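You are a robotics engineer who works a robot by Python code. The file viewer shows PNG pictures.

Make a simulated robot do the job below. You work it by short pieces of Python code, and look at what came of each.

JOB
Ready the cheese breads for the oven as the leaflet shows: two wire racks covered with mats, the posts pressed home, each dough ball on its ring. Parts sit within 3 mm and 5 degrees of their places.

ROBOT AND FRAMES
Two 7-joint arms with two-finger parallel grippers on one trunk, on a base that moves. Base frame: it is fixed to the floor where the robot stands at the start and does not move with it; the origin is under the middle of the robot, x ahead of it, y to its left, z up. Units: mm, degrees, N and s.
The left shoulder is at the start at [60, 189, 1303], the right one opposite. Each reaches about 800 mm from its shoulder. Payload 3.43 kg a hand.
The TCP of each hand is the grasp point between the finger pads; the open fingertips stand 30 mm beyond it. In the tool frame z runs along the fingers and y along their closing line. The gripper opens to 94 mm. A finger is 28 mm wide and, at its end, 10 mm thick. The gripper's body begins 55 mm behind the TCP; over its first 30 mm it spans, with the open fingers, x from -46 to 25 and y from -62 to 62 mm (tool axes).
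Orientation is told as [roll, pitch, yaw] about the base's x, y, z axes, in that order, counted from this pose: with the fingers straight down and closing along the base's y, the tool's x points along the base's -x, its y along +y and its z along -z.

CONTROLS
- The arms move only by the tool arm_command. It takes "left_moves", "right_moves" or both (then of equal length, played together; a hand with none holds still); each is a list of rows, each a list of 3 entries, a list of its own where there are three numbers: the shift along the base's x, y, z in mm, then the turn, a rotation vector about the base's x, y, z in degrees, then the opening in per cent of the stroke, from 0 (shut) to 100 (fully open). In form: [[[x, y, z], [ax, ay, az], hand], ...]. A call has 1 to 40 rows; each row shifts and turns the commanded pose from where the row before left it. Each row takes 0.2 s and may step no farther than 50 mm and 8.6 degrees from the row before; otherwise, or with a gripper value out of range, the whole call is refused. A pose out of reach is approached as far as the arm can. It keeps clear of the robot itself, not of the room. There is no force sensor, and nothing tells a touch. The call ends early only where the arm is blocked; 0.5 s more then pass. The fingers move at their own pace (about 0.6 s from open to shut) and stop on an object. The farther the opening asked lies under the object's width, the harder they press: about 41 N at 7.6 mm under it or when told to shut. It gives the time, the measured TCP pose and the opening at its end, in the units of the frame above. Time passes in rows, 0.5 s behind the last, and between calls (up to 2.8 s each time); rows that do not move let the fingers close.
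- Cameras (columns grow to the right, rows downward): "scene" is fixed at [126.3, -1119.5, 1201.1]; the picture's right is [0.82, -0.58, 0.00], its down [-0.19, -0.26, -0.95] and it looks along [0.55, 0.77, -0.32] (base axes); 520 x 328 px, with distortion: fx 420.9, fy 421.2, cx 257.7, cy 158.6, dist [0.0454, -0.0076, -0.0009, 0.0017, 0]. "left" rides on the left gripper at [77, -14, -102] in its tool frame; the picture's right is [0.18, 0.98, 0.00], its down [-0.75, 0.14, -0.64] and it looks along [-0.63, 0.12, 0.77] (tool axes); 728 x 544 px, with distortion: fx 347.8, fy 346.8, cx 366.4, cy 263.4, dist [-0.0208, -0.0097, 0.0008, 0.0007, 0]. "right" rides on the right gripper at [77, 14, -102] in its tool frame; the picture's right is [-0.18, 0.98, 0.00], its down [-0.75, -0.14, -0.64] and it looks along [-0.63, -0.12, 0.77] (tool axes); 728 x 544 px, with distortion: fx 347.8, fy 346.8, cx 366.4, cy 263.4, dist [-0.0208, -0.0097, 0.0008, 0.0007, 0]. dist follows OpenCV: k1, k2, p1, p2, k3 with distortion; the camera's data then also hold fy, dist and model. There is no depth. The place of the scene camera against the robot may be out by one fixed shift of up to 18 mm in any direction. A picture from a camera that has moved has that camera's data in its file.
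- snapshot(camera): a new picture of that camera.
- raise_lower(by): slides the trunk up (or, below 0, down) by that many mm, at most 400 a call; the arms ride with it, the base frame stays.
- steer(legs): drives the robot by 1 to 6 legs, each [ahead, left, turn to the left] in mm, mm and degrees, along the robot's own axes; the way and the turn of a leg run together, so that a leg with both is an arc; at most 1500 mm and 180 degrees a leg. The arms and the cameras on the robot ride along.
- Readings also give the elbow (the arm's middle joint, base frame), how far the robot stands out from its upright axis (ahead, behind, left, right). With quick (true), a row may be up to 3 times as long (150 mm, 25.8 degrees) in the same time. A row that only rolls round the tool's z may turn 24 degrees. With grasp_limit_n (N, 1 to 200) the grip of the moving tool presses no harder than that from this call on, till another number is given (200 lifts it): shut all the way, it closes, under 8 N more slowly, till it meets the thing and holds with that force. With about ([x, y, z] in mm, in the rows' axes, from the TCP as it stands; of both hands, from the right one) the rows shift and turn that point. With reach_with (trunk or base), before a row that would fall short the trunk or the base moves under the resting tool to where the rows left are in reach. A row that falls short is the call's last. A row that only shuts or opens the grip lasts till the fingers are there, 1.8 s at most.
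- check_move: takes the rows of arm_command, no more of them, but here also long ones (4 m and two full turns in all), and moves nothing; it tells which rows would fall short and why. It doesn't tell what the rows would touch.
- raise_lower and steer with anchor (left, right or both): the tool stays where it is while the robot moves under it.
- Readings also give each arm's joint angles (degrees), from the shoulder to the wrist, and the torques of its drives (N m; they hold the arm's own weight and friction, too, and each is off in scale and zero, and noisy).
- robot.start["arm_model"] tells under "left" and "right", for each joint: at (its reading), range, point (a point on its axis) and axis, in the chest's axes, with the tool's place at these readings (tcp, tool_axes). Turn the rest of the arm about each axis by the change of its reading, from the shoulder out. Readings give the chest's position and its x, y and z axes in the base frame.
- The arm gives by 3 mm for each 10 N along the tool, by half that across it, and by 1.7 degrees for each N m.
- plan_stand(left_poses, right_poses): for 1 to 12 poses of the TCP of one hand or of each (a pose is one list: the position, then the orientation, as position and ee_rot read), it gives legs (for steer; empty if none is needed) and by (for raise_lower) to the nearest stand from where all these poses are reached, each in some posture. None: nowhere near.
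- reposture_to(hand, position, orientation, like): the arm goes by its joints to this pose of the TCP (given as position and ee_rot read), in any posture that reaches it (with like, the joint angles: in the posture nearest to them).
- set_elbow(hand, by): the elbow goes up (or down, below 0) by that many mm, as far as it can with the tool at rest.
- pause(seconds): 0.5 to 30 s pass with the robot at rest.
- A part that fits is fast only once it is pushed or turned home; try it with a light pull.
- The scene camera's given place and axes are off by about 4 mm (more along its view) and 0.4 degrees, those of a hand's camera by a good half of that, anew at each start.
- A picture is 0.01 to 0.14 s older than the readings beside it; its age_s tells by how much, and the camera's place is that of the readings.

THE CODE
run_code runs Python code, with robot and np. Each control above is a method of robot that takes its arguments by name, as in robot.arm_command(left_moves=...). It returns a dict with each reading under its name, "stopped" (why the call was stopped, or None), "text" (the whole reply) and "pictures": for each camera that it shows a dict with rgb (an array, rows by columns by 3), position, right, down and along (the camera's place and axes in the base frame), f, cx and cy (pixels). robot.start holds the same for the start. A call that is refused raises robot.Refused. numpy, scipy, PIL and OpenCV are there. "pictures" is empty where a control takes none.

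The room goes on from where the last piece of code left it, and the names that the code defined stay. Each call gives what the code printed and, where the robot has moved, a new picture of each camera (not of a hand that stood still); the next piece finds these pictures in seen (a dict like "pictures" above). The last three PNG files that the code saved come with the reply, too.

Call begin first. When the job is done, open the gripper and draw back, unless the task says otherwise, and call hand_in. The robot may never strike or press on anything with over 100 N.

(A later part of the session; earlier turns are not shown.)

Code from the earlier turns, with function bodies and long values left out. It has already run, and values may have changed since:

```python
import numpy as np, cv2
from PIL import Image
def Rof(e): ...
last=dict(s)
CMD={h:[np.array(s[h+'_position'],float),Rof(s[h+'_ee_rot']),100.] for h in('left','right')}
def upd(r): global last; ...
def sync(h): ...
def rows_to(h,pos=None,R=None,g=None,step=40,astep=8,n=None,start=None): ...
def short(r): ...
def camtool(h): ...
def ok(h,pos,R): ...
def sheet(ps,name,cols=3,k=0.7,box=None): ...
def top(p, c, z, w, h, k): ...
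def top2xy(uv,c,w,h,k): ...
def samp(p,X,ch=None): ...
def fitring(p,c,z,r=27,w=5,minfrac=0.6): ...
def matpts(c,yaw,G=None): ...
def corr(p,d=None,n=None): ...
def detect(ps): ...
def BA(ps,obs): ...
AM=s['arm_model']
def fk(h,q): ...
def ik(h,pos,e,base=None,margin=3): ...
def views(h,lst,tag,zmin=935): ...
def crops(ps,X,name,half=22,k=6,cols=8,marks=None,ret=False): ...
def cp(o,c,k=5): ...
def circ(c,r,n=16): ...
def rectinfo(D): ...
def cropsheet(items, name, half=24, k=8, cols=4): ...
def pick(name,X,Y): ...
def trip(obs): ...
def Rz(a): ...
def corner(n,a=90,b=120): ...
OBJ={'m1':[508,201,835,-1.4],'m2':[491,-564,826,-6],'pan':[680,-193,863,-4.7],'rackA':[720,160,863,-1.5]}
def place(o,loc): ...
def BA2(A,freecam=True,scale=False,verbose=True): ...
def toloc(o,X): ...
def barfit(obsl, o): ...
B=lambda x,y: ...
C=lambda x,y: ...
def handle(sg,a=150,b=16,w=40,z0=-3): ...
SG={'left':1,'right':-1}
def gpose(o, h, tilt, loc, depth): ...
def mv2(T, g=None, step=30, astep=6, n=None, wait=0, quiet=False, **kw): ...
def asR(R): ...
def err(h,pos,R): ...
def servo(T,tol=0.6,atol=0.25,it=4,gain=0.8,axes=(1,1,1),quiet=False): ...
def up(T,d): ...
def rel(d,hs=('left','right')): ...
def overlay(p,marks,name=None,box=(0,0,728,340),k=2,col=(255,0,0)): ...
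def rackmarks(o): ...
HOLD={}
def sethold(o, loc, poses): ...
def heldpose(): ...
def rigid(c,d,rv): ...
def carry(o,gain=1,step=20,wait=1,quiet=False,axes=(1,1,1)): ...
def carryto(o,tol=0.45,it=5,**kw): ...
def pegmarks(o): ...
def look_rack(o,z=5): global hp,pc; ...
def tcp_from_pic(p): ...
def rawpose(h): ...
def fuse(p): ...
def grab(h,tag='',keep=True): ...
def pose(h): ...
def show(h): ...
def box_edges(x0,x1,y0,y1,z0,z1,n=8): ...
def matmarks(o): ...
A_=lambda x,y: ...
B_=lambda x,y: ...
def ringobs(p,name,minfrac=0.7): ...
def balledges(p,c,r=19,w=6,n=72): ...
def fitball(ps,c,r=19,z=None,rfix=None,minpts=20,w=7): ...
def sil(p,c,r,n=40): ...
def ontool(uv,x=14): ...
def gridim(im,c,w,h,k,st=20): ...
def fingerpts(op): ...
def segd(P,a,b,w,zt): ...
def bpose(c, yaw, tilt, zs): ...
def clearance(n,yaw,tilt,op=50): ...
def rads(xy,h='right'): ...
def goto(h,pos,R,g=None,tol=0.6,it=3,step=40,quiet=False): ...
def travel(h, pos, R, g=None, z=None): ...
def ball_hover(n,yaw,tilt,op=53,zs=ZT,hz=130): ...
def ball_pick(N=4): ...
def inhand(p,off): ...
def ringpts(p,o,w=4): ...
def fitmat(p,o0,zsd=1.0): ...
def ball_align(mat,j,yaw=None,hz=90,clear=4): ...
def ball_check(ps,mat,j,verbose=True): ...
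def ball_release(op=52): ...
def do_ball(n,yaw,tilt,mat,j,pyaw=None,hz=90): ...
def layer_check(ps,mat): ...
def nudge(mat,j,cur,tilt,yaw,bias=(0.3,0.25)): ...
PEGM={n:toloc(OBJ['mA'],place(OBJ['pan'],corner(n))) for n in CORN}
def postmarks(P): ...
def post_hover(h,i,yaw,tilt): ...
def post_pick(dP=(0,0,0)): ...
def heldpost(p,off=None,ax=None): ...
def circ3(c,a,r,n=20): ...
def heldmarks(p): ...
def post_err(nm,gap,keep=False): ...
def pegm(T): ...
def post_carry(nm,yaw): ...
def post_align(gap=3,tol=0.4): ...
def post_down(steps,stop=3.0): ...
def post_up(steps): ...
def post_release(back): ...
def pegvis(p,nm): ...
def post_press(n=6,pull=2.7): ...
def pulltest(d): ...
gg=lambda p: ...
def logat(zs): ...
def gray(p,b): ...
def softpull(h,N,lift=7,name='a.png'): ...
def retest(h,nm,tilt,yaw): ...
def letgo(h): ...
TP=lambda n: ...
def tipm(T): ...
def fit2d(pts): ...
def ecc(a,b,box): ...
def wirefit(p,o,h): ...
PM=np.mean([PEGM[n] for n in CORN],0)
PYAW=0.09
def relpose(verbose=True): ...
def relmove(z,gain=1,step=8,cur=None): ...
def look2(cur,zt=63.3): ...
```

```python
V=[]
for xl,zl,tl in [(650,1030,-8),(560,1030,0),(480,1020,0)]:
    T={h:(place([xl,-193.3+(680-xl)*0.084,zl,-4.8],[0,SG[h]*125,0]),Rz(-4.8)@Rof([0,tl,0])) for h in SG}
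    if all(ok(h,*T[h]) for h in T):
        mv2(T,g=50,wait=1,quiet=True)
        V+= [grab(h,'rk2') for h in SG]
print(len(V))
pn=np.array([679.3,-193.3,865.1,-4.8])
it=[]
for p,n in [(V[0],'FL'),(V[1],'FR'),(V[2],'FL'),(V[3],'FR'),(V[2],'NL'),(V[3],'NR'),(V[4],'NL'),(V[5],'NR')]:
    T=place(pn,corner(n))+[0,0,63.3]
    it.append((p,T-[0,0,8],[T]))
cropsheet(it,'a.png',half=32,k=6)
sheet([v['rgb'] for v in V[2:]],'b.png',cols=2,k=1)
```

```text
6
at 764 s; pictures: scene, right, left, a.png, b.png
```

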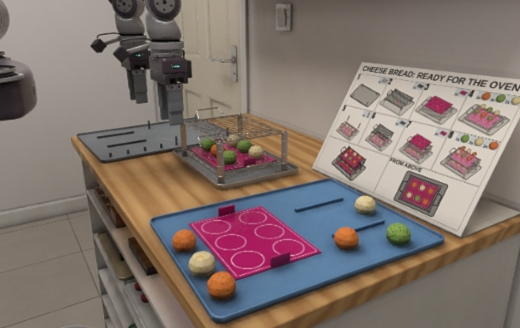

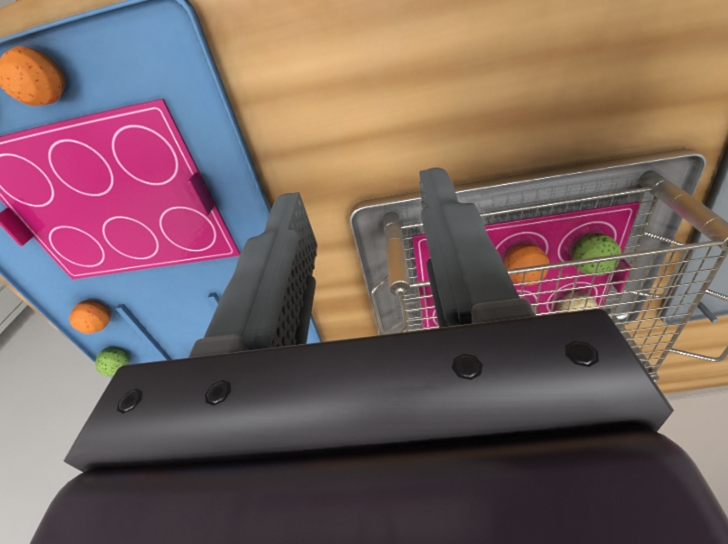

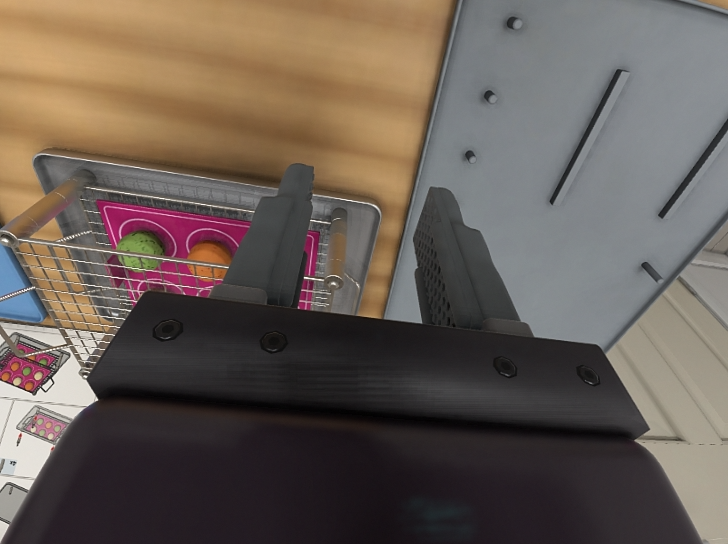

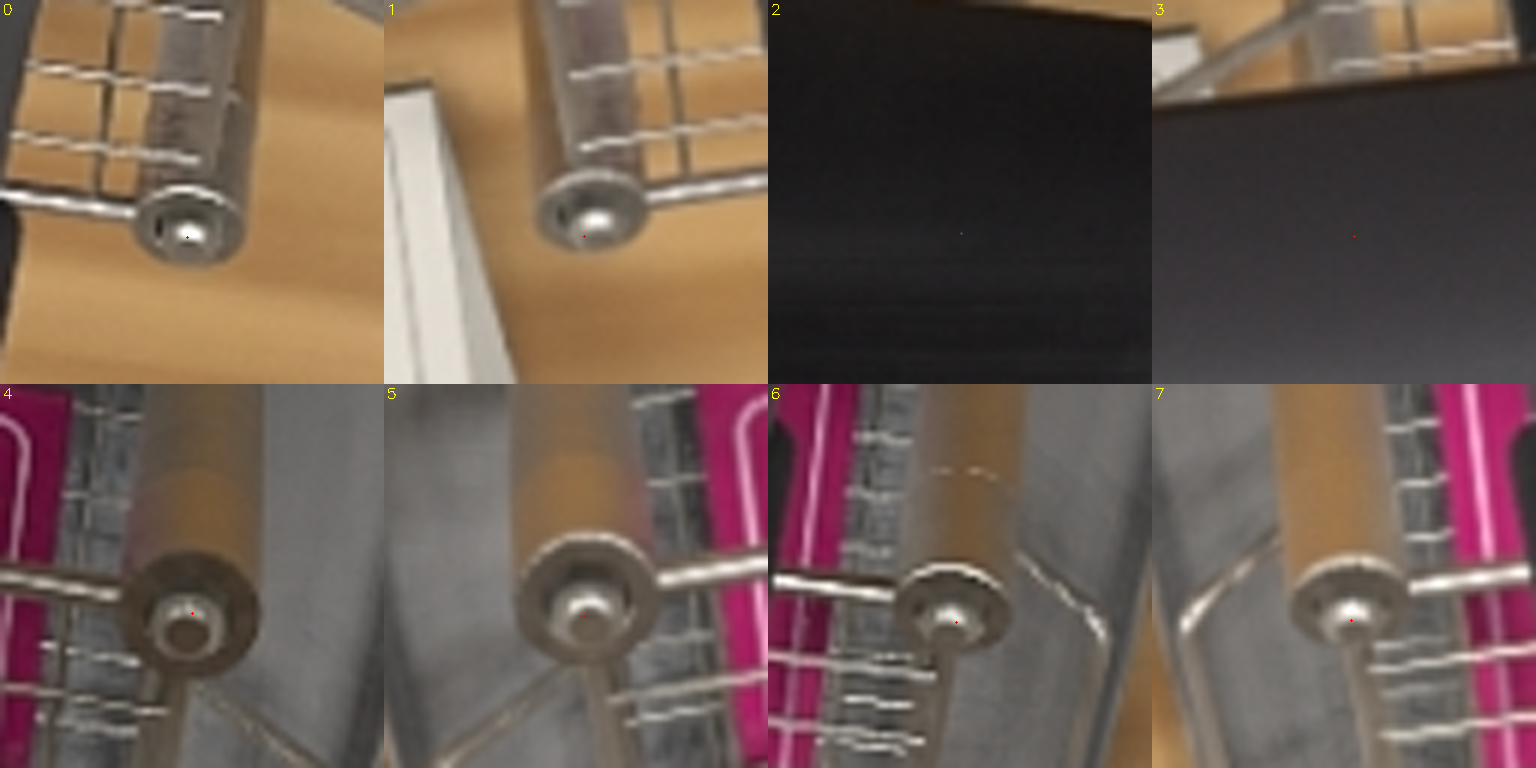

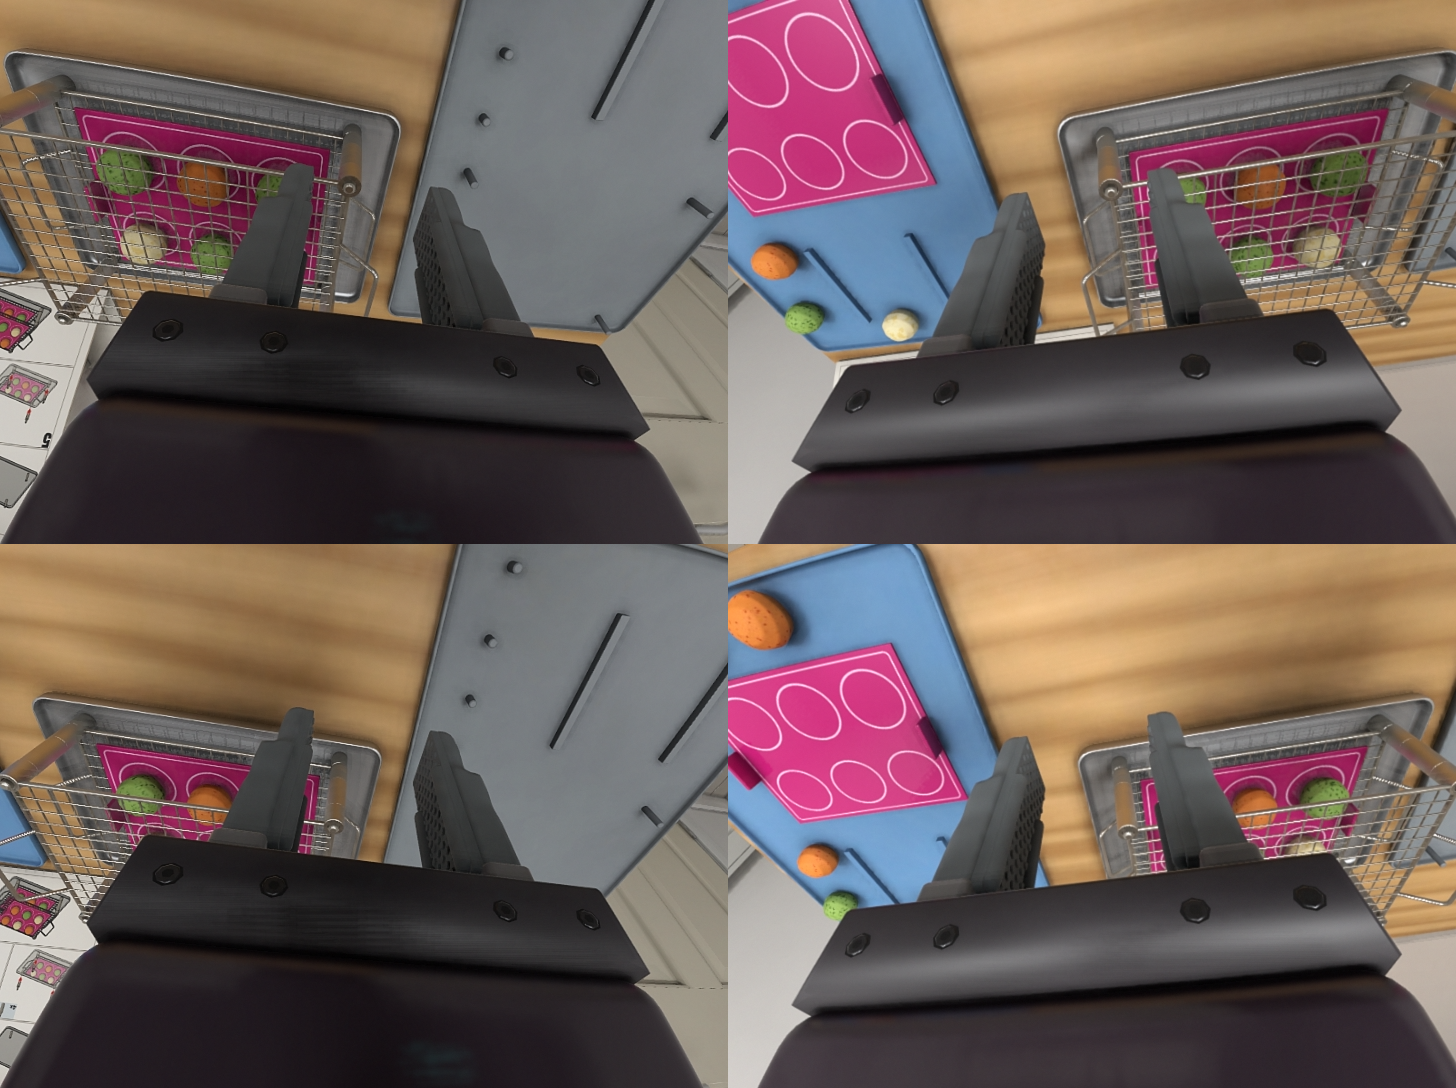

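```python
TB=[0,100.5,11]
oB=np.array([679.3,-193.3,928,-4.8])
for by in (-200,-260,-320):
  for cz in (1205,1280):
    b=(108-10,by,-3.2,cz)
    for tl in (-10,):
        out=[]
        for o,dz in ((OBJ['m2'],0),(OBJ['m2'],150),(oB,50),(oB,0)):
            for h in SG:
                P,R=gpose(o,h,tl,TB,6.5); e,q=ik(h,P+[0,0,dz],R,b); out.append((h[0],e,q.astype(int).tolist()))
        print(by,cz,tl); [print('   ',x) for x in out]
print(AM['left']['range'],AM['right']['range'])
print(last['robot x, y, heading'],last['chest position'],last['stands out'])
```

```text
-200 1205 -10
    ('l', 0.0, [-54, 77, 6, 51, -12, 40, 59])
    ('r', 0.0, [39, 54, 18, 92, 37, 10, -73])
    ('l', 0.0, [-54, 58, 4, 62, -10, 50, 57])
    ('r', 0.0, [39, 34, 12, 102, 14, 25, -49])
    ('l', 0.0, [-6, 46, 11, 77, -1, 37, 5])
    ('r', 0.0, [-15, 46, 14, 72, -4, 39, 20])
    ('l', 0.0, [-6, 52, 11, 76, -2, 31, 6])
    ('r', 0.0, [-15, 50, 17, 69, -5, 34, 20])
-200 1280 -10
    ('l', 0.0, [-54, 90, 12, 29, -11, 43, 58])
    ('r', 0.0, [39, 75, 2, 93, -111, -6, 75])
    ('l', 0.0, [-54, 65, 8, 57, -11, 44, 58])
    ('r', 0.0, [39, 43, 16, 98, 22, 16, -58])
    ('l', 0.0, [-6, 55, 11, 75, -2, 29, 6])
    ('r', 0.0, [-15, 54, 17, 68, -5, 32, 21])
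    ('l', 0.0, [-6, 62, 12, 71, -2, 25, 6])
    ('r', 0.0, [-15, 62, 14, 66, -6, 28, 21])
-260 1205 -10
    ('l', 0.0, [-50, 66, 12, 69, -16, 28, 60])
    ('r', 0.0, [32, 44, 32, 92, 62, 6, -91])
    ('l', 0.0, [-50, 46, 10, 77, -11, 40, 55])
    ('r', 0.0, [32, 27, 16, 109, 15, 19, -44])
    ('l', 0.0, [1, 44, 12, 78, 1, 36, -3])
    ('r', 0.0, [-21, 49, 12, 67, -6, 42, 27])
    ('l', 0.0, [1, 51, 12, 78, 1, 30, -3])
    ('r', 0.0, [-21, 54, 14, 65, -6, 38, 28])
-260 1280 -10
    ('l', 0.0, [-50, 78, 12, 58, -17, 26, 62])
    ('r', 0.0, [32, 67, 15, 95, -45, -7, 15])
    ('l', 0.0, [-50, 55, 12, 75, -14, 33, 58])
    ('r', 0.0, [32, 40, 16, 108, 34, 9, -62])
    ('l', 0.0, [1, 54, 12, 77, 1, 28, -4])
    ('r', 0.0, [-22, 58, 13, 65, -7, 35, 28])
    ('l', 0.0, [1, 61, 12, 73, 1, 24, -4])
    ('r', 0.0, [-22, 65, 14, 60, -7, 32, 29])
-320 1205 -10
    ('l', 0.0, [-45, 60, 13, 83, -23, 17, 63])
    ('r', 0.0, [24, 49, 21, 107, -29, -7, 8])
    ('l', 0.0, [-45, 39, 12, 91, -13, 32, 52])
    ('r', 0.0, [24, 25, 15, 118, 16, 14, -36])
    ('l', 0.0, [8, 45, 12, 78, 3, 36, -12])
    ('r', 0.0, [-28, 56, 6, 62, -7, 47, 33])
    ('l', 0.0, [8, 51, 12, 77, 3, 31, -13])
    ('r', 0.0, [-28, 59, 12, 57, -7, 43, 34])
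-320 1280 -10
    ('l', 0.0, [-45, 73, 13, 74, -27, 15, 68])
    ('r', 0.0, [24, 65, 18, 100, -17, -12, -4])
    ('l', 0.0, [-45, 49, 12, 89, -17, 23, 57])
    ('r', 0.0, [24, 36, 20, 114, 62, 4, -82])
    ('l', 0.0, [8, 54, 12, 76, 3, 28, -13])
    ('r', 0.0, [-28, 62, 12, 56, -7, 41, 34])
    ('l', 0.0, [8, 62, 12, 73, 4, 24, -13])
    ('r', 0.0, [-28, 71, 9, 54, -8, 38, 35])
[[-129.0, 129.0], [-18.0, 155.0], [-26.0, 95.0], [2.0, 147.0], [-164.0, 164.0], [-115.0, 55.0], [-172.0, 172.0]] [[-129.0, 129.0], [-18.0, 155.0], [-26.0, 95.0], [2.0, 147.0], [-164.0, 164.0], [-115.0, 55.0], [-172.0, 172.0]]
[107.9, -12.8, -3.2] [108.4, -11.2, 1200.3] [439.0, 240.0, 278.0, 322.0]
at 764 s; pictures: none, as the robot has not moved
```

```python
r=upd(robot.steer(legs=[[0,-190,0]])); print(r['robot x, y, heading'],r['chest position'],r.get('stopped'))
for h in SG: sync(h); show(h)
for tl in (-5,-8):
    for o,dz in ((OBJ['m2'],0),(OBJ['m2'],160),(oB,60),(oB,0)):
        for h in SG:
            P,R=gpose(o,h,tl,TB,6.5); e,q=ik(h,P+[0,0,dz],R); print(tl,h[0],dz,e,q)
```

```text
[96.7, -198.1, -2.7] [97.1, -202.9, 1200.7] None
left pos [ 479.94 -242.94 1022.21] rot [ 0.12 -0.22 -4.71] open 46.9 | cmd [ 479.94 -242.94 1022.21]
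right pos [ 456.89 -492.95 1018.56] rot [ 0.34  0.02 -4.75] open 46.7 | cmd [ 456.89 -492.95 1018.56]
-5 l 0 0.0 [-52.  79.   8.  40.  -5.  49.  52.]
-5 r 0 0.0 [ 39.  56.  15.  89.  11.  16. -45.]
-5 l 160 13.4 [-52.  65. -12.  70.  -5.  52.  52.]
-5 r 160 0.0 [ 39.  33.  12.  97.   5.  33. -40.]
-5 l 60 0.0 [-6. 49.  9. 69. -1. 48.  5.]
-5 r 60 0.0 [-13.  48.  13.  65.  -2.  49.  17.]
-5 l 0 0.0 [-6. 55. 10. 69. -1. 41.  5.]
-5 r 0 0.0 [-13.  53.  15.  63.  -2.  43.  17.]
-8 l 0 0.0 [-53.  78.   5.  48.  -9.  44.  56.]
-8 r 0 0.0 [ 40.  56.  15.  92.  23.  12. -59.]
-8 l 160 5.4 [-53.  65. -12.  70.  -8.  52.  54.]
-8 r 160 0.0 [ 40.  32.  12. 100.  10.  29. -44.]
-8 l 60 0.0 [-7. 47.  8. 75. -1. 42.  5.]
-8 r 60 0.0 [-14.  45.  13.  70.  -3.  44.  18.]
-8 l 0 0.0 [-7. 53. 11. 73. -1. 36.  5.]
-8 r 0 0.0 [-14.  51.  16.  67.  -3.  38.  19.]
at 766 s; pictures: scene, right, left
```

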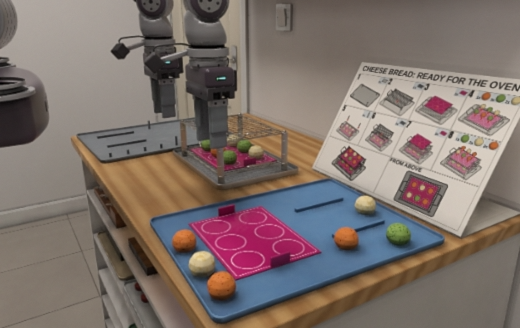

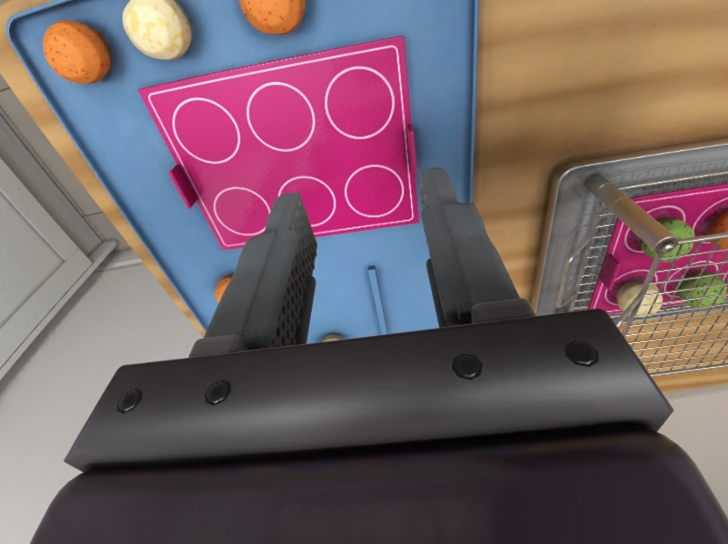

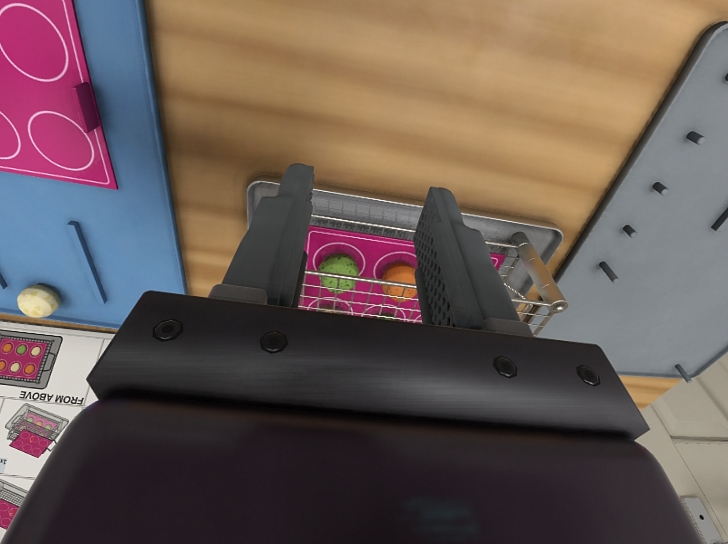

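```python
r=upd(robot.steer(legs=[[0,-50,0]])); print(r['robot x, y, heading'],r['chest position'],r.get('stopped'))
for h in SG: sync(h)
o=OBJ['m2']
GM={h:gpose(o,h,-9,TB,6.5) for h in SG}
H=up(GM,120)
print([ok(h,*H[h]) for h in SG])
if all(ok(h,*H[h]) for h in SG):
    mv2(H,g=22,wait=1)
    Vm=[grab(h,'m2') for h in SG]
    for p in Vm: print(p['h'],fitmat(p,o))
    print(last['left_joint angles'],last['right_joint angles'],last['left_elbow'],last['right_elbow'])
```

```text
[89.6, -249.6, -2.8] [95.1, -254.0, 1200.5] None
[True, True]
left pos [ 497.95 -463.35  983.58] rot [ 0.02 -9.03 -6.12] open 20.9 | cmd [ 497.8  -464.06  982.28]
right pos [ 475.3  -661.63  983.26] rot [-0.38 -9.   -5.95] open 21.4 | cmd [ 476.43 -663.92  982.28]
left (array([ 492.27, -565.58,  828.27,   -6.09]), 300, np.float64(0.08211931302921108))
right (array([ 489.61, -564.42,  827.94,   -6.17]), 298, np.float64(0.0831394744821856))
[-49.6, 45.2, 21.5, 65.9, -9.9, 41.4, 53.5] [32.4, 19.6, 37.9, 93.4, 11.1, 21.3, -39.5] [330.9, -281.4, 1342.1] [314.4, -561.5, 1407.6]
at 769 s; pictures: scene, right, left
```

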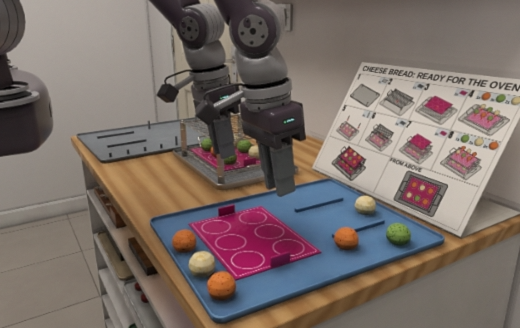

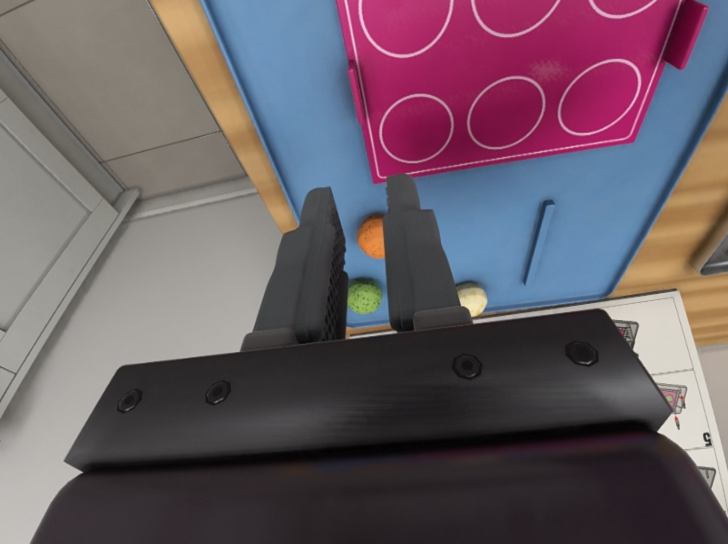

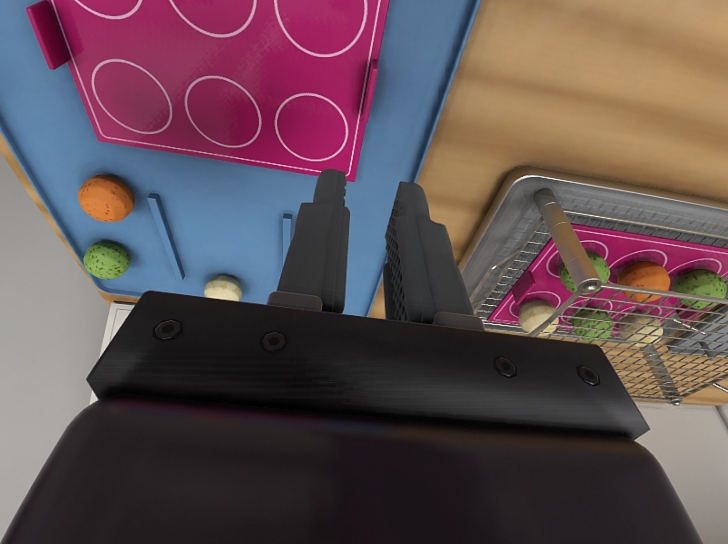

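```python
MO={p['h']:fitmat(p,o)[0] for p in Vm}
GM={h:gpose(MO[h],h,-9,TB,6.5) for h in SG}
mv2(up(GM,30),wait=1,quiet=True); servo(up(GM,30))
Vm=[grab(h,'m2') for h in SG]
for p in Vm:
    f=fitmat(p,MO[p['h']]); print(p['h'],f); MO[p['h']]=(MO[p['h']]+2*f[0])/3
GM={h:gpose(MO[h],h,-9,TB,6.5) for h in SG}
print(GM['left'][0],GM['right'][0])
sheet([overlay(p,matmarks(MO[p['h']])) for p in Vm],'a.png',cols=1,k=1)
```

```text
left at [ 499.16 -465.    893.64] err [ 0.12 -0.25 -1.16] [0.01 0.11 0.04] open 20.9 n 3
right at [ 476.19 -661.83  892.45] err [-1.04 -2.11 -0.3 ] [-0.03 -0.14  0.16] open 21.4 n 3
left (array([ 491.86, -565.22,  827.67,   -6.12]), 294, np.float64(0.09335550739412923))
right (array([ 490.97, -562.46,  827.98,   -6.17]), 285, np.float64(0.07223026588529506))
[ 499.04 -465.02  862.08] [ 476.06 -662.64  862.18]
at 774 s; pictures: scene, right, left, a.png
```

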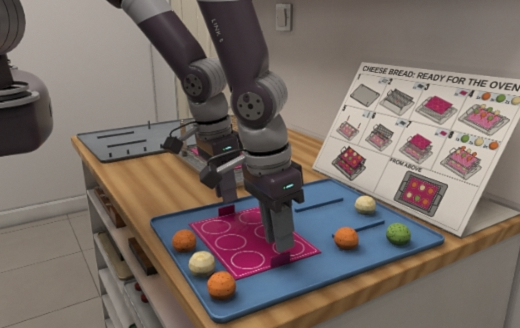

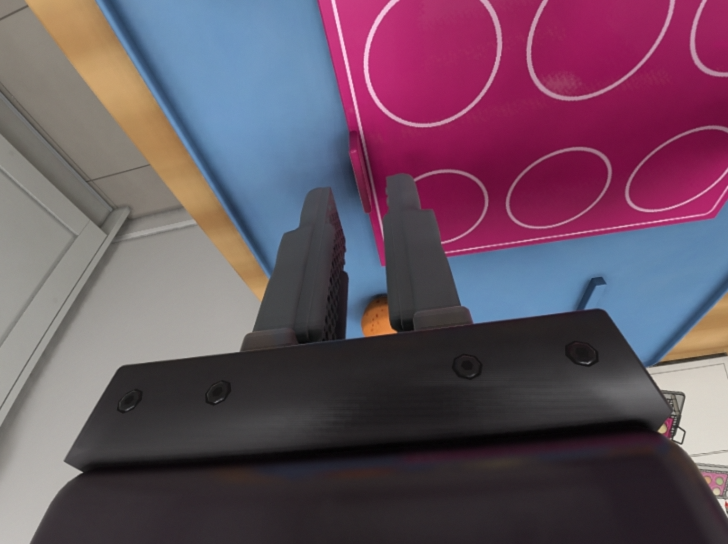

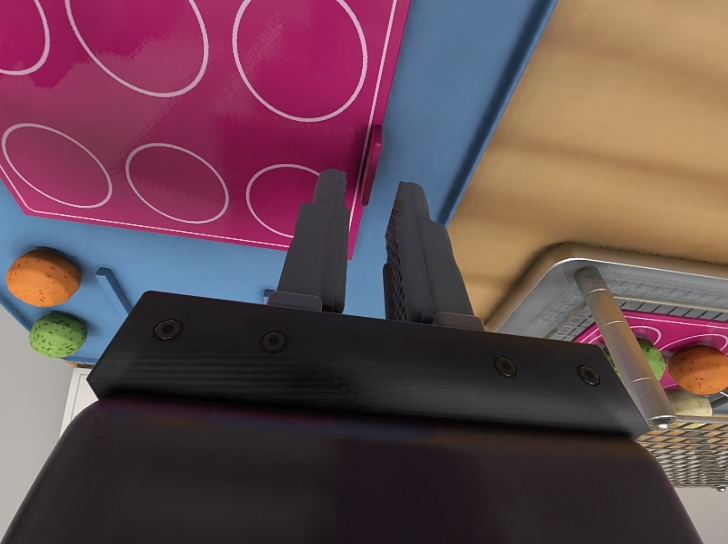

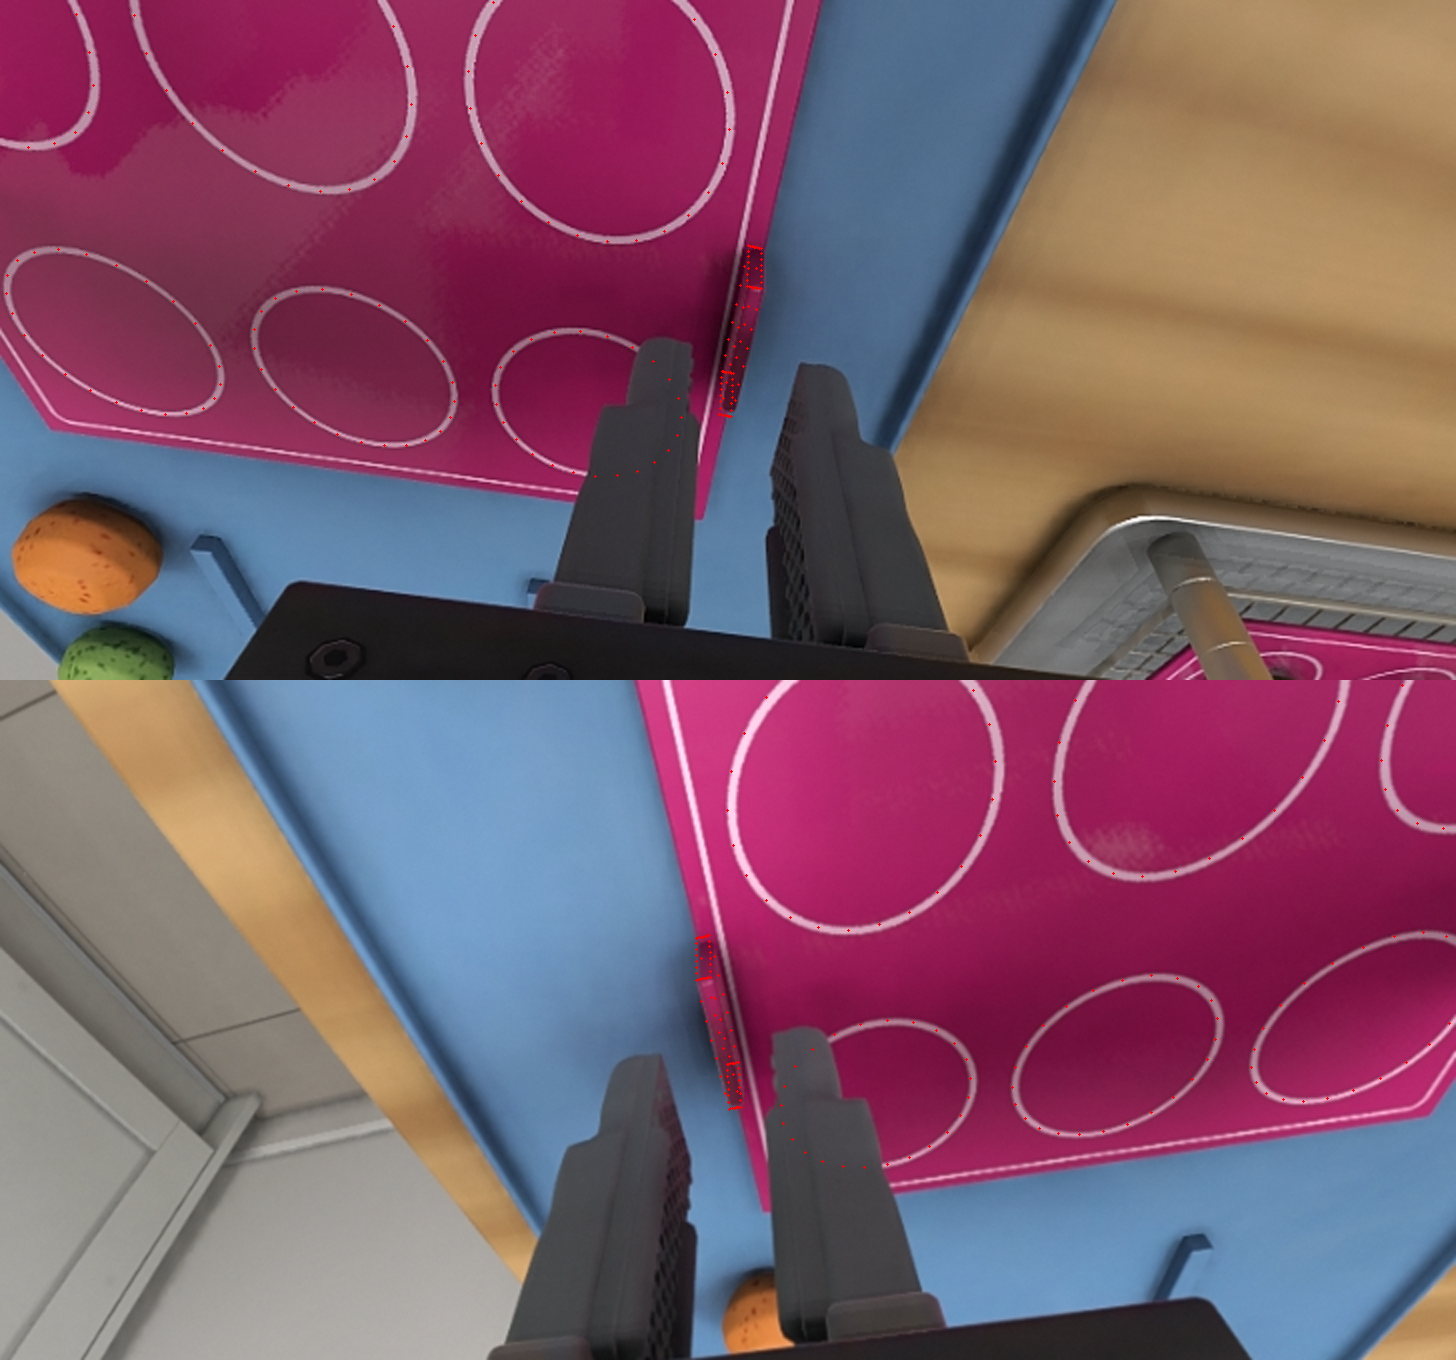

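```python
def tabrel(h,m0):
    p=grab(h,keep=False); m,nn,sd=fitmat(p,m0,zsd=1.5)
    t0=inhand(p,np.zeros(3)); R=np.array([inhand(p,e)-t0 for e in np.eye(3)]).T
    X=place(m,[0,SG[h]*TB[1],TB[2]])
    return R.T@(X-t0),R,m,nn
mv2(rel(-22),step=8,wait=1,quiet=True)
for it in range(3):
    T={}
    for h in SG:
        off,R,m,nn=tabrel(h,MO[h]); d=R@(off-[0,0,23.5]); print(h,off,d,m,nn)
        d[2]+= 8 if it==0 else 0
        T[h]=(CMD[h][0]+d*(1 if it<2 else 0.7),CMD[h][1])
    mv2(T,step=5,wait=1,quiet=True)
for h in SG:
    off,R,m,nn=tabrel(h,MO[h]); print(h,off,R@(off-[0,0,23.5]),m,nn); show(h)
```

```text
left [ 1.54  0.23 32.58] [-0.09  0.27 -9.21] [ 491.83 -564.72  826.02   -6.06] 266
right [ 0.91 -0.2  31.27] [ 0.27 -0.22 -7.82] [ 490.8  -564.27  828.12   -6.22] 260
left [ 1.77 -0.05 31.56] [-0.48  0.02 -8.23] [ 492.11 -564.96  826.97   -6.13] 265
right [ 0.9  -0.18 31.4 ] [ 0.31 -0.2  -7.95] [ 490.88 -564.26  828.03   -6.22] 260
left [ 0.11  0.11 23.81] [-0.05  0.12 -0.33] [ 492.96 -564.74  826.23   -6.05] 261
right [-0.28 -0.31 23.6 ] [ 0.26 -0.34 -0.05] [ 490.78 -563.88  827.52   -6.15] 252
left [ 0.14  0.13 23.72] [-0.09  0.14 -0.24] [ 492.9  -564.69  826.3    -6.04] 261
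left pos [ 499.42 -464.71  860.74] rot [-0.01 -8.99 -6.08] open 20.9 | cmd [ 497.67 -464.83  861.04]
right [-0.18 -0.26 23.69] [ 0.17 -0.28 -0.16] [ 490.64 -563.78  827.36   -6.14] 252
right pos [ 476.13 -663.27  861.82] rot [-0.02 -8.93 -6.34] open 21.4 | cmd [ 476.26 -665.89  862.09]
at 778 s; pictures: scene, right, left
```

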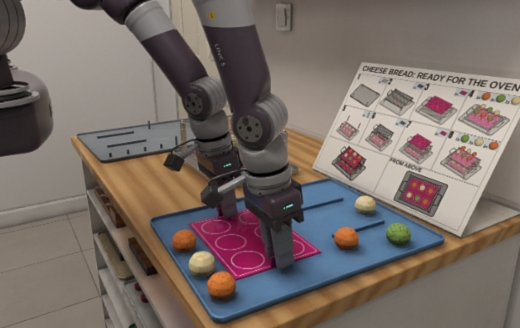

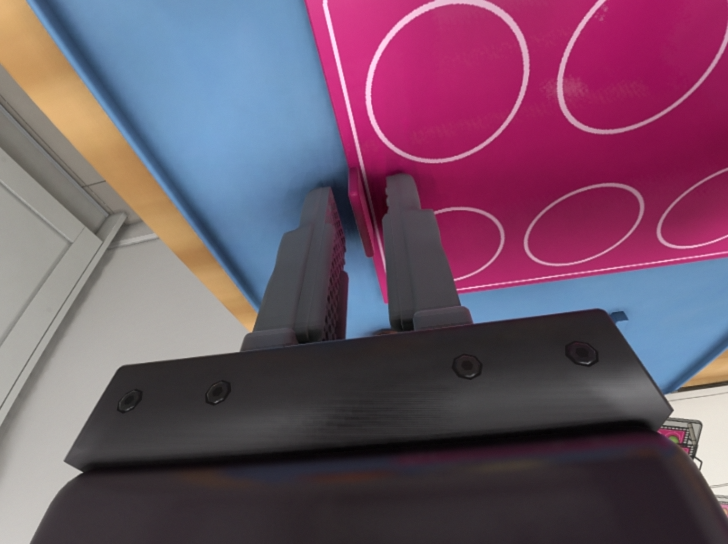

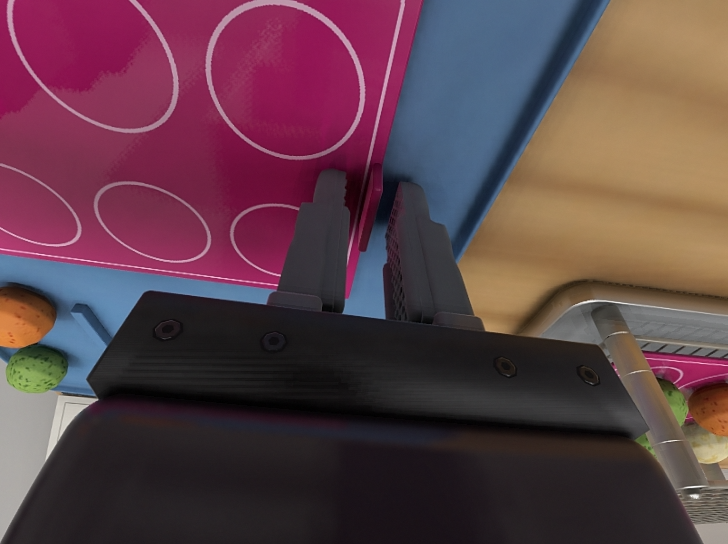

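```python
mv2(rel(0),g=0,n=1,wait=3,grasp_limit_n=200)
for h in SG:
    off,R,m,nn=tabrel(h,MO[h]); print(h,off,m,nn); HOLD[h]=off.copy(); HOLD[h][1]=0
HOLD['loc']=np.array(TB,float)
print(heldpose())
mv2(rel(25),step=6,wait=1)
cur=heldpose(); print(cur)
for h in SG:
    off,R,m,nn=tabrel(h,cur[0]); print(h,off,m,nn)
```

```text
left pos [ 498.51 -463.41  861.85] rot [ 0.15 -8.98 -5.94] open 3.2 | cmd [ 497.67 -464.83  861.04]
right pos [ 476.53 -664.26  862.81] rot [-0.18 -8.87 -5.95] open 3.1 | cmd [ 476.26 -665.89  862.09]
left [-0.41 -0.92 23.7 ] [ 492.39 -564.45  827.51   -5.89] 277
right [-0.3   0.74 23.83] [ 490.91 -564.02  828.15   -5.88] 268
(array([ 491.53, -564.26,  827.9 ,   -6.28]), np.float64(-0.2307125660315589), np.float64(202.1965231113491))
left pos [ 497.76 -464.26  886.29] rot [ 0.03 -8.81 -6.01] open 3.2 | cmd [ 497.67 -464.83  886.04]
right pos [ 476.22 -664.12  885.92] rot [-0.27 -8.82 -5.99] open 3.1 | cmd [ 476.26 -665.89  887.09]
(array([ 490.96, -564.66,  851.67,   -6.18]), np.float64(0.14753347612190434), np.float64(201.13423737876687))
left [-0.13 -0.94 23.13] [ 490.81 -565.6   852.86   -5.89] 275
right [-0.59  0.8  24.63] [ 490.7  -563.74  850.38   -5.87] 268
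at 780 s; pictures: scene, right, left
```

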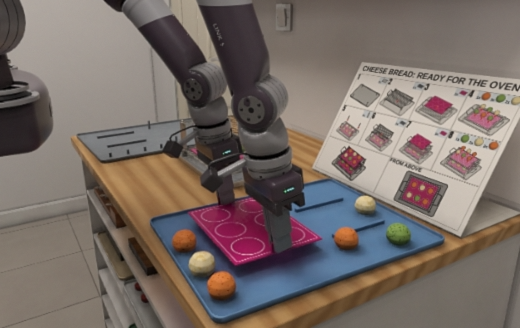

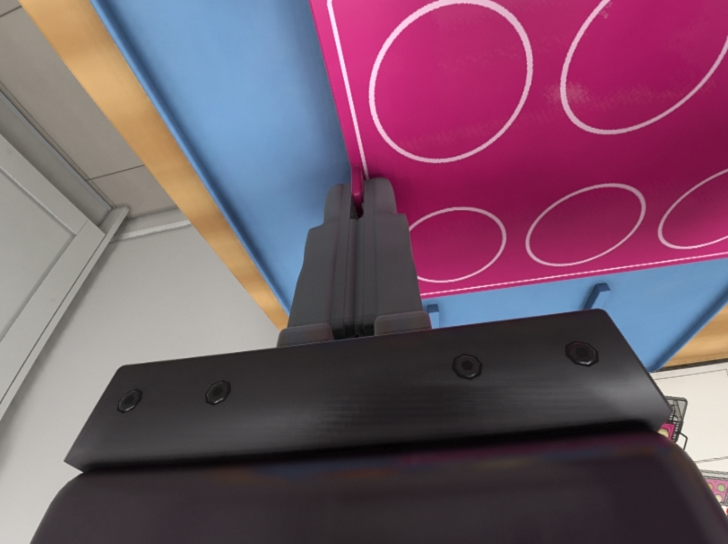

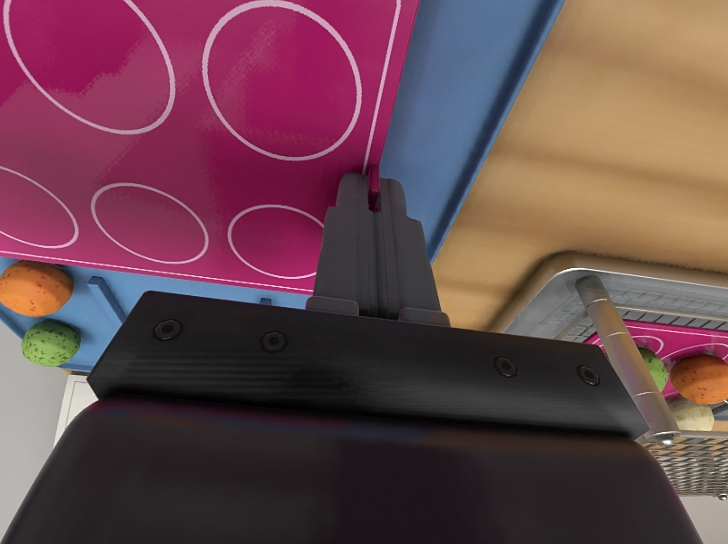

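```python
def carry_ok(o):
    cur,roll,L=heldpose(); o=np.array(o,float)
    T=rigid(cur[:3],o[:3]-cur[:3],np.array([-roll,0,o[3]-cur[3]]))
    return all([ok(h,*T[h]) for h in SG])
for o in ([495,-560,930,-6.0],[520,-530,980,-5.8],[600,-360,980,-5.3],[679.3,-193.3,975,-4.8]):
    if not carry_ok(o): print('not ok',o); break
    carry(o,step=20)
    print(last['left_joint angles'],last['right_joint angles'],last['left_opening'],last['right_opening'])
cur=heldpose()
for h in SG:
    off,R,m,nn=tabrel(h,cur[0]); print(h,off,m,nn)
```

```text
held [ 495.35 -560.5   931.21   -6.19] err [-0.35  0.5  -1.21  0.19] roll -0.63 L 201.1
[-48.8, 47.1, 22.3, 65.0, -9.8, 39.5, 53.1] [31.8, 22.2, 38.9, 91.4, 11.5, 19.9, -39.4] 3.2 3.1
held [ 520.39 -529.82  979.92   -5.96] err [-0.39 -0.18  0.08  0.16] roll 0.0 L 201.5
[-44.7, 40.5, 21.3, 68.5, -9.3, 43.4, 48.3] [26.2, 17.8, 34.6, 93.1, 8.4, 26.6, -30.8] 3.2 3.1
right hand would fall short: row 4, 5 (row 4: the arm would meet the other arm; short by 3.0 mm and 0.0 degrees; no clear posture reaches the last pose from here; it does with the base 71.0 mm ahead and 71.0 to the left; it does w
not ok [600, -360, 980, -5.3]
left [-0.74 -0.86 24.31] [ 521.22 -530.54  979.22   -5.79] 276
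right [ 0.13  0.65 22.79] [ 519.36 -529.25  980.82   -5.75] 266
at 783 s; pictures: scene, right, left
```

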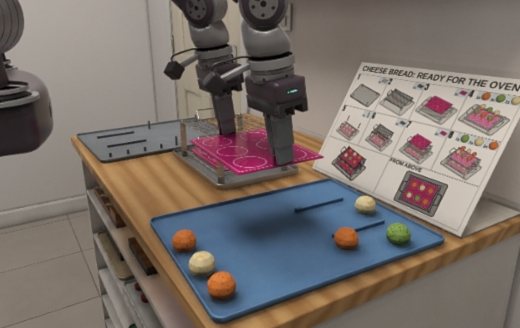

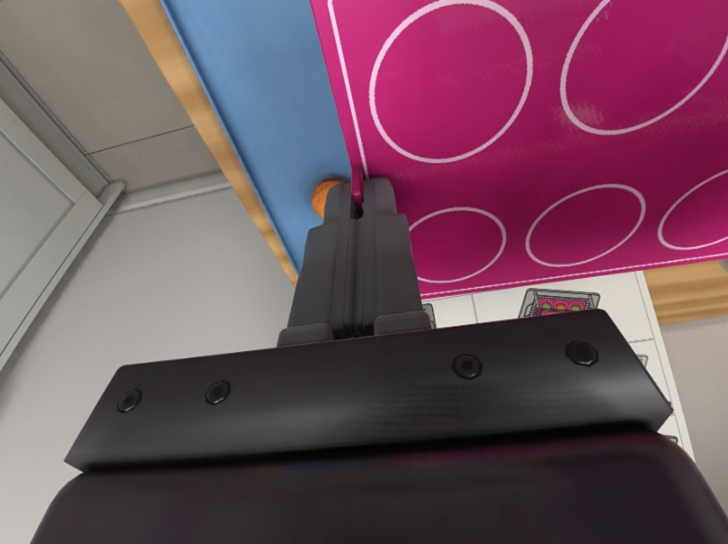

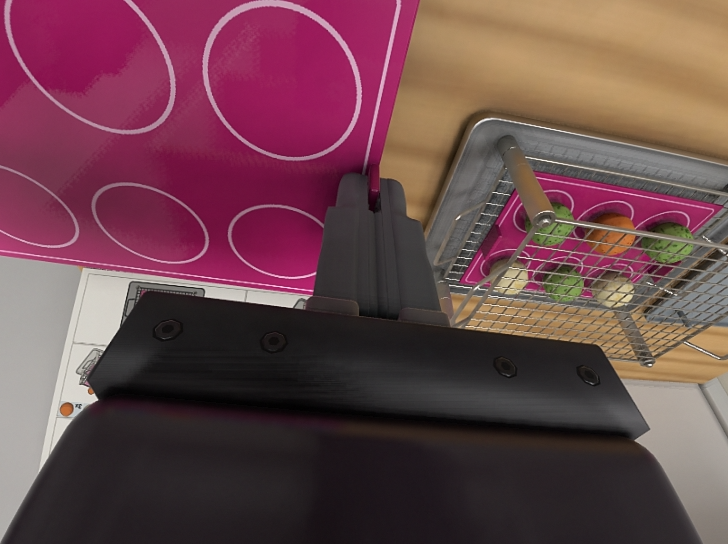

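```python
def ok2(T,step=20):
    n=max(len(rows_to(h,*T[h],None,step,6)[0]) for h in T)
    t=robot.check_move(**{h+'_moves':rows_to(h,*T[h],None,n=n)[0][:40] for h in T})['text']
    if 'would fall short' in t: print(t[:400]); return False
    return True
def carry_ok(o):
    cur,roll,L=heldpose(); o=np.array(o,float)
    return ok2(rigid(cur[:3],o[:3]-cur[:3],np.array([-roll,0,o[3]-cur[3]])))
for o in ([600,-360,980,-5.3],[679.3,-193.3,975,-4.8],[679.3,-193.3,942,-4.8]):
    if not carry_ok(o): print('not ok',o); break
    carry(o,step=20 if o[2]>950 else 10)
    print(last['left_joint angles'],last['right_joint angles'],last['left_opening'],last['right_opening'])
cur=heldpose()
for h in SG:
    off,R,m,nn=tabrel(h,cur[0]); print(h,off,m,nn)
```

```text
held [ 600.43 -358.05  978.98   -5.01] err [-0.43 -1.95  1.02 -0.29] roll 0.15 L 202.8
[-22.3, 32.4, 25.7, 78.4, -6.3, 35.1, 25.0] [-0.9, 24.4, 30.7, 86.3, -0.5, 30.0, 3.5] 3.2 3.1
held [ 678.75 -192.27  974.69   -5.08] err [ 0.55 -1.03  0.31  0.28] roll 0.33 L 201.5
[-0.1, 40.2, 21.6, 69.6, 0.0, 39.1, -2.0] [-20.0, 46.4, 18.8, 60.8, -4.2, 46.1, 24.7] 3.2 3.1
held [ 679.86 -194.1   942.93   -5.18] err [-0.56  0.8  -0.93  0.38] roll -0.42 L 202.5
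[-0.1, 43.8, 22.8, 68.3, 0.3, 35.7, -1.7] [-20.0, 50.0, 19.7, 59.3, -4.9, 43.3, 24.8] 3.2 3.1
left [-0.44 -0.85 23.71] [ 681.14 -194.35  942.32   -4.67] 275
right [-0.12  0.73 23.44] [ 678.32 -193.89  944.     -4.59] 266
at 789 s; pictures: scene, right, left
```

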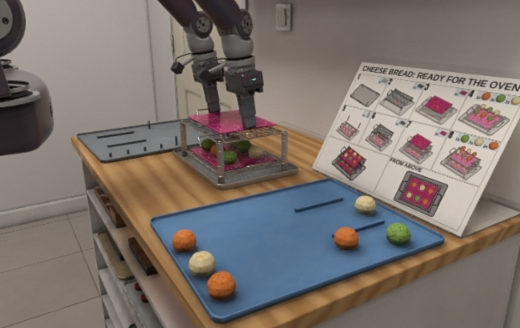

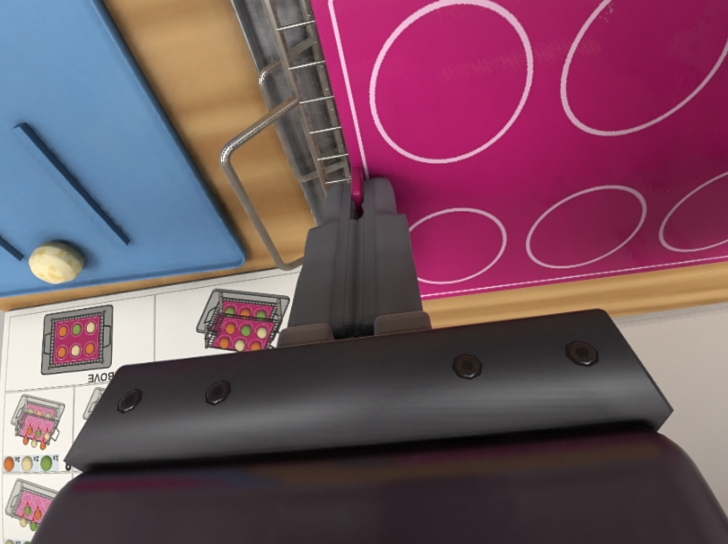

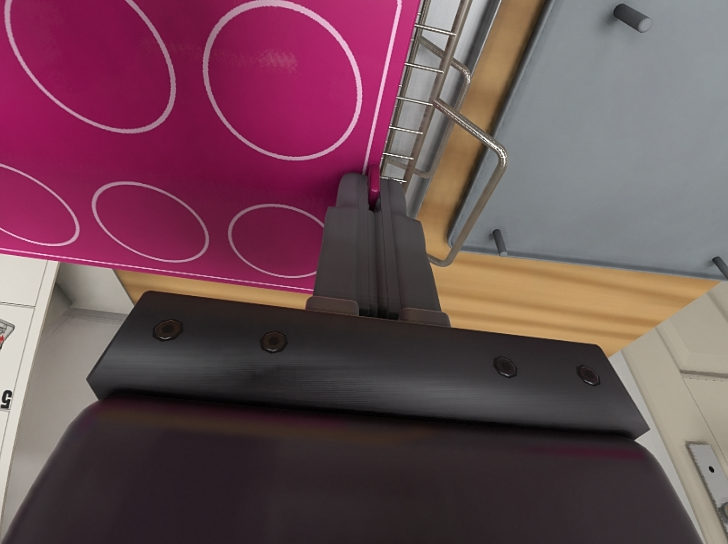

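```python
rk=np.array([679.3,-193.3,924.7,-4.8])
Vp=[grab(h,'mB') for h in SG]
ims=[]
for p in Vp:
    s=SG[p['h']]
    mk=rackmarks(rk)+[place(rk,np.array([[x,s*120,-1.2] for x in np.arange(-90,90,3.)]))]
    box=(340,0,560,280) if s>0 else (180,0,400,280)
    ims.append(overlay(p,mk,box=box,k=4))
sheet(ims,'a.png',cols=2,k=1)
```

```text
at 789 s; pictures: a.png
```

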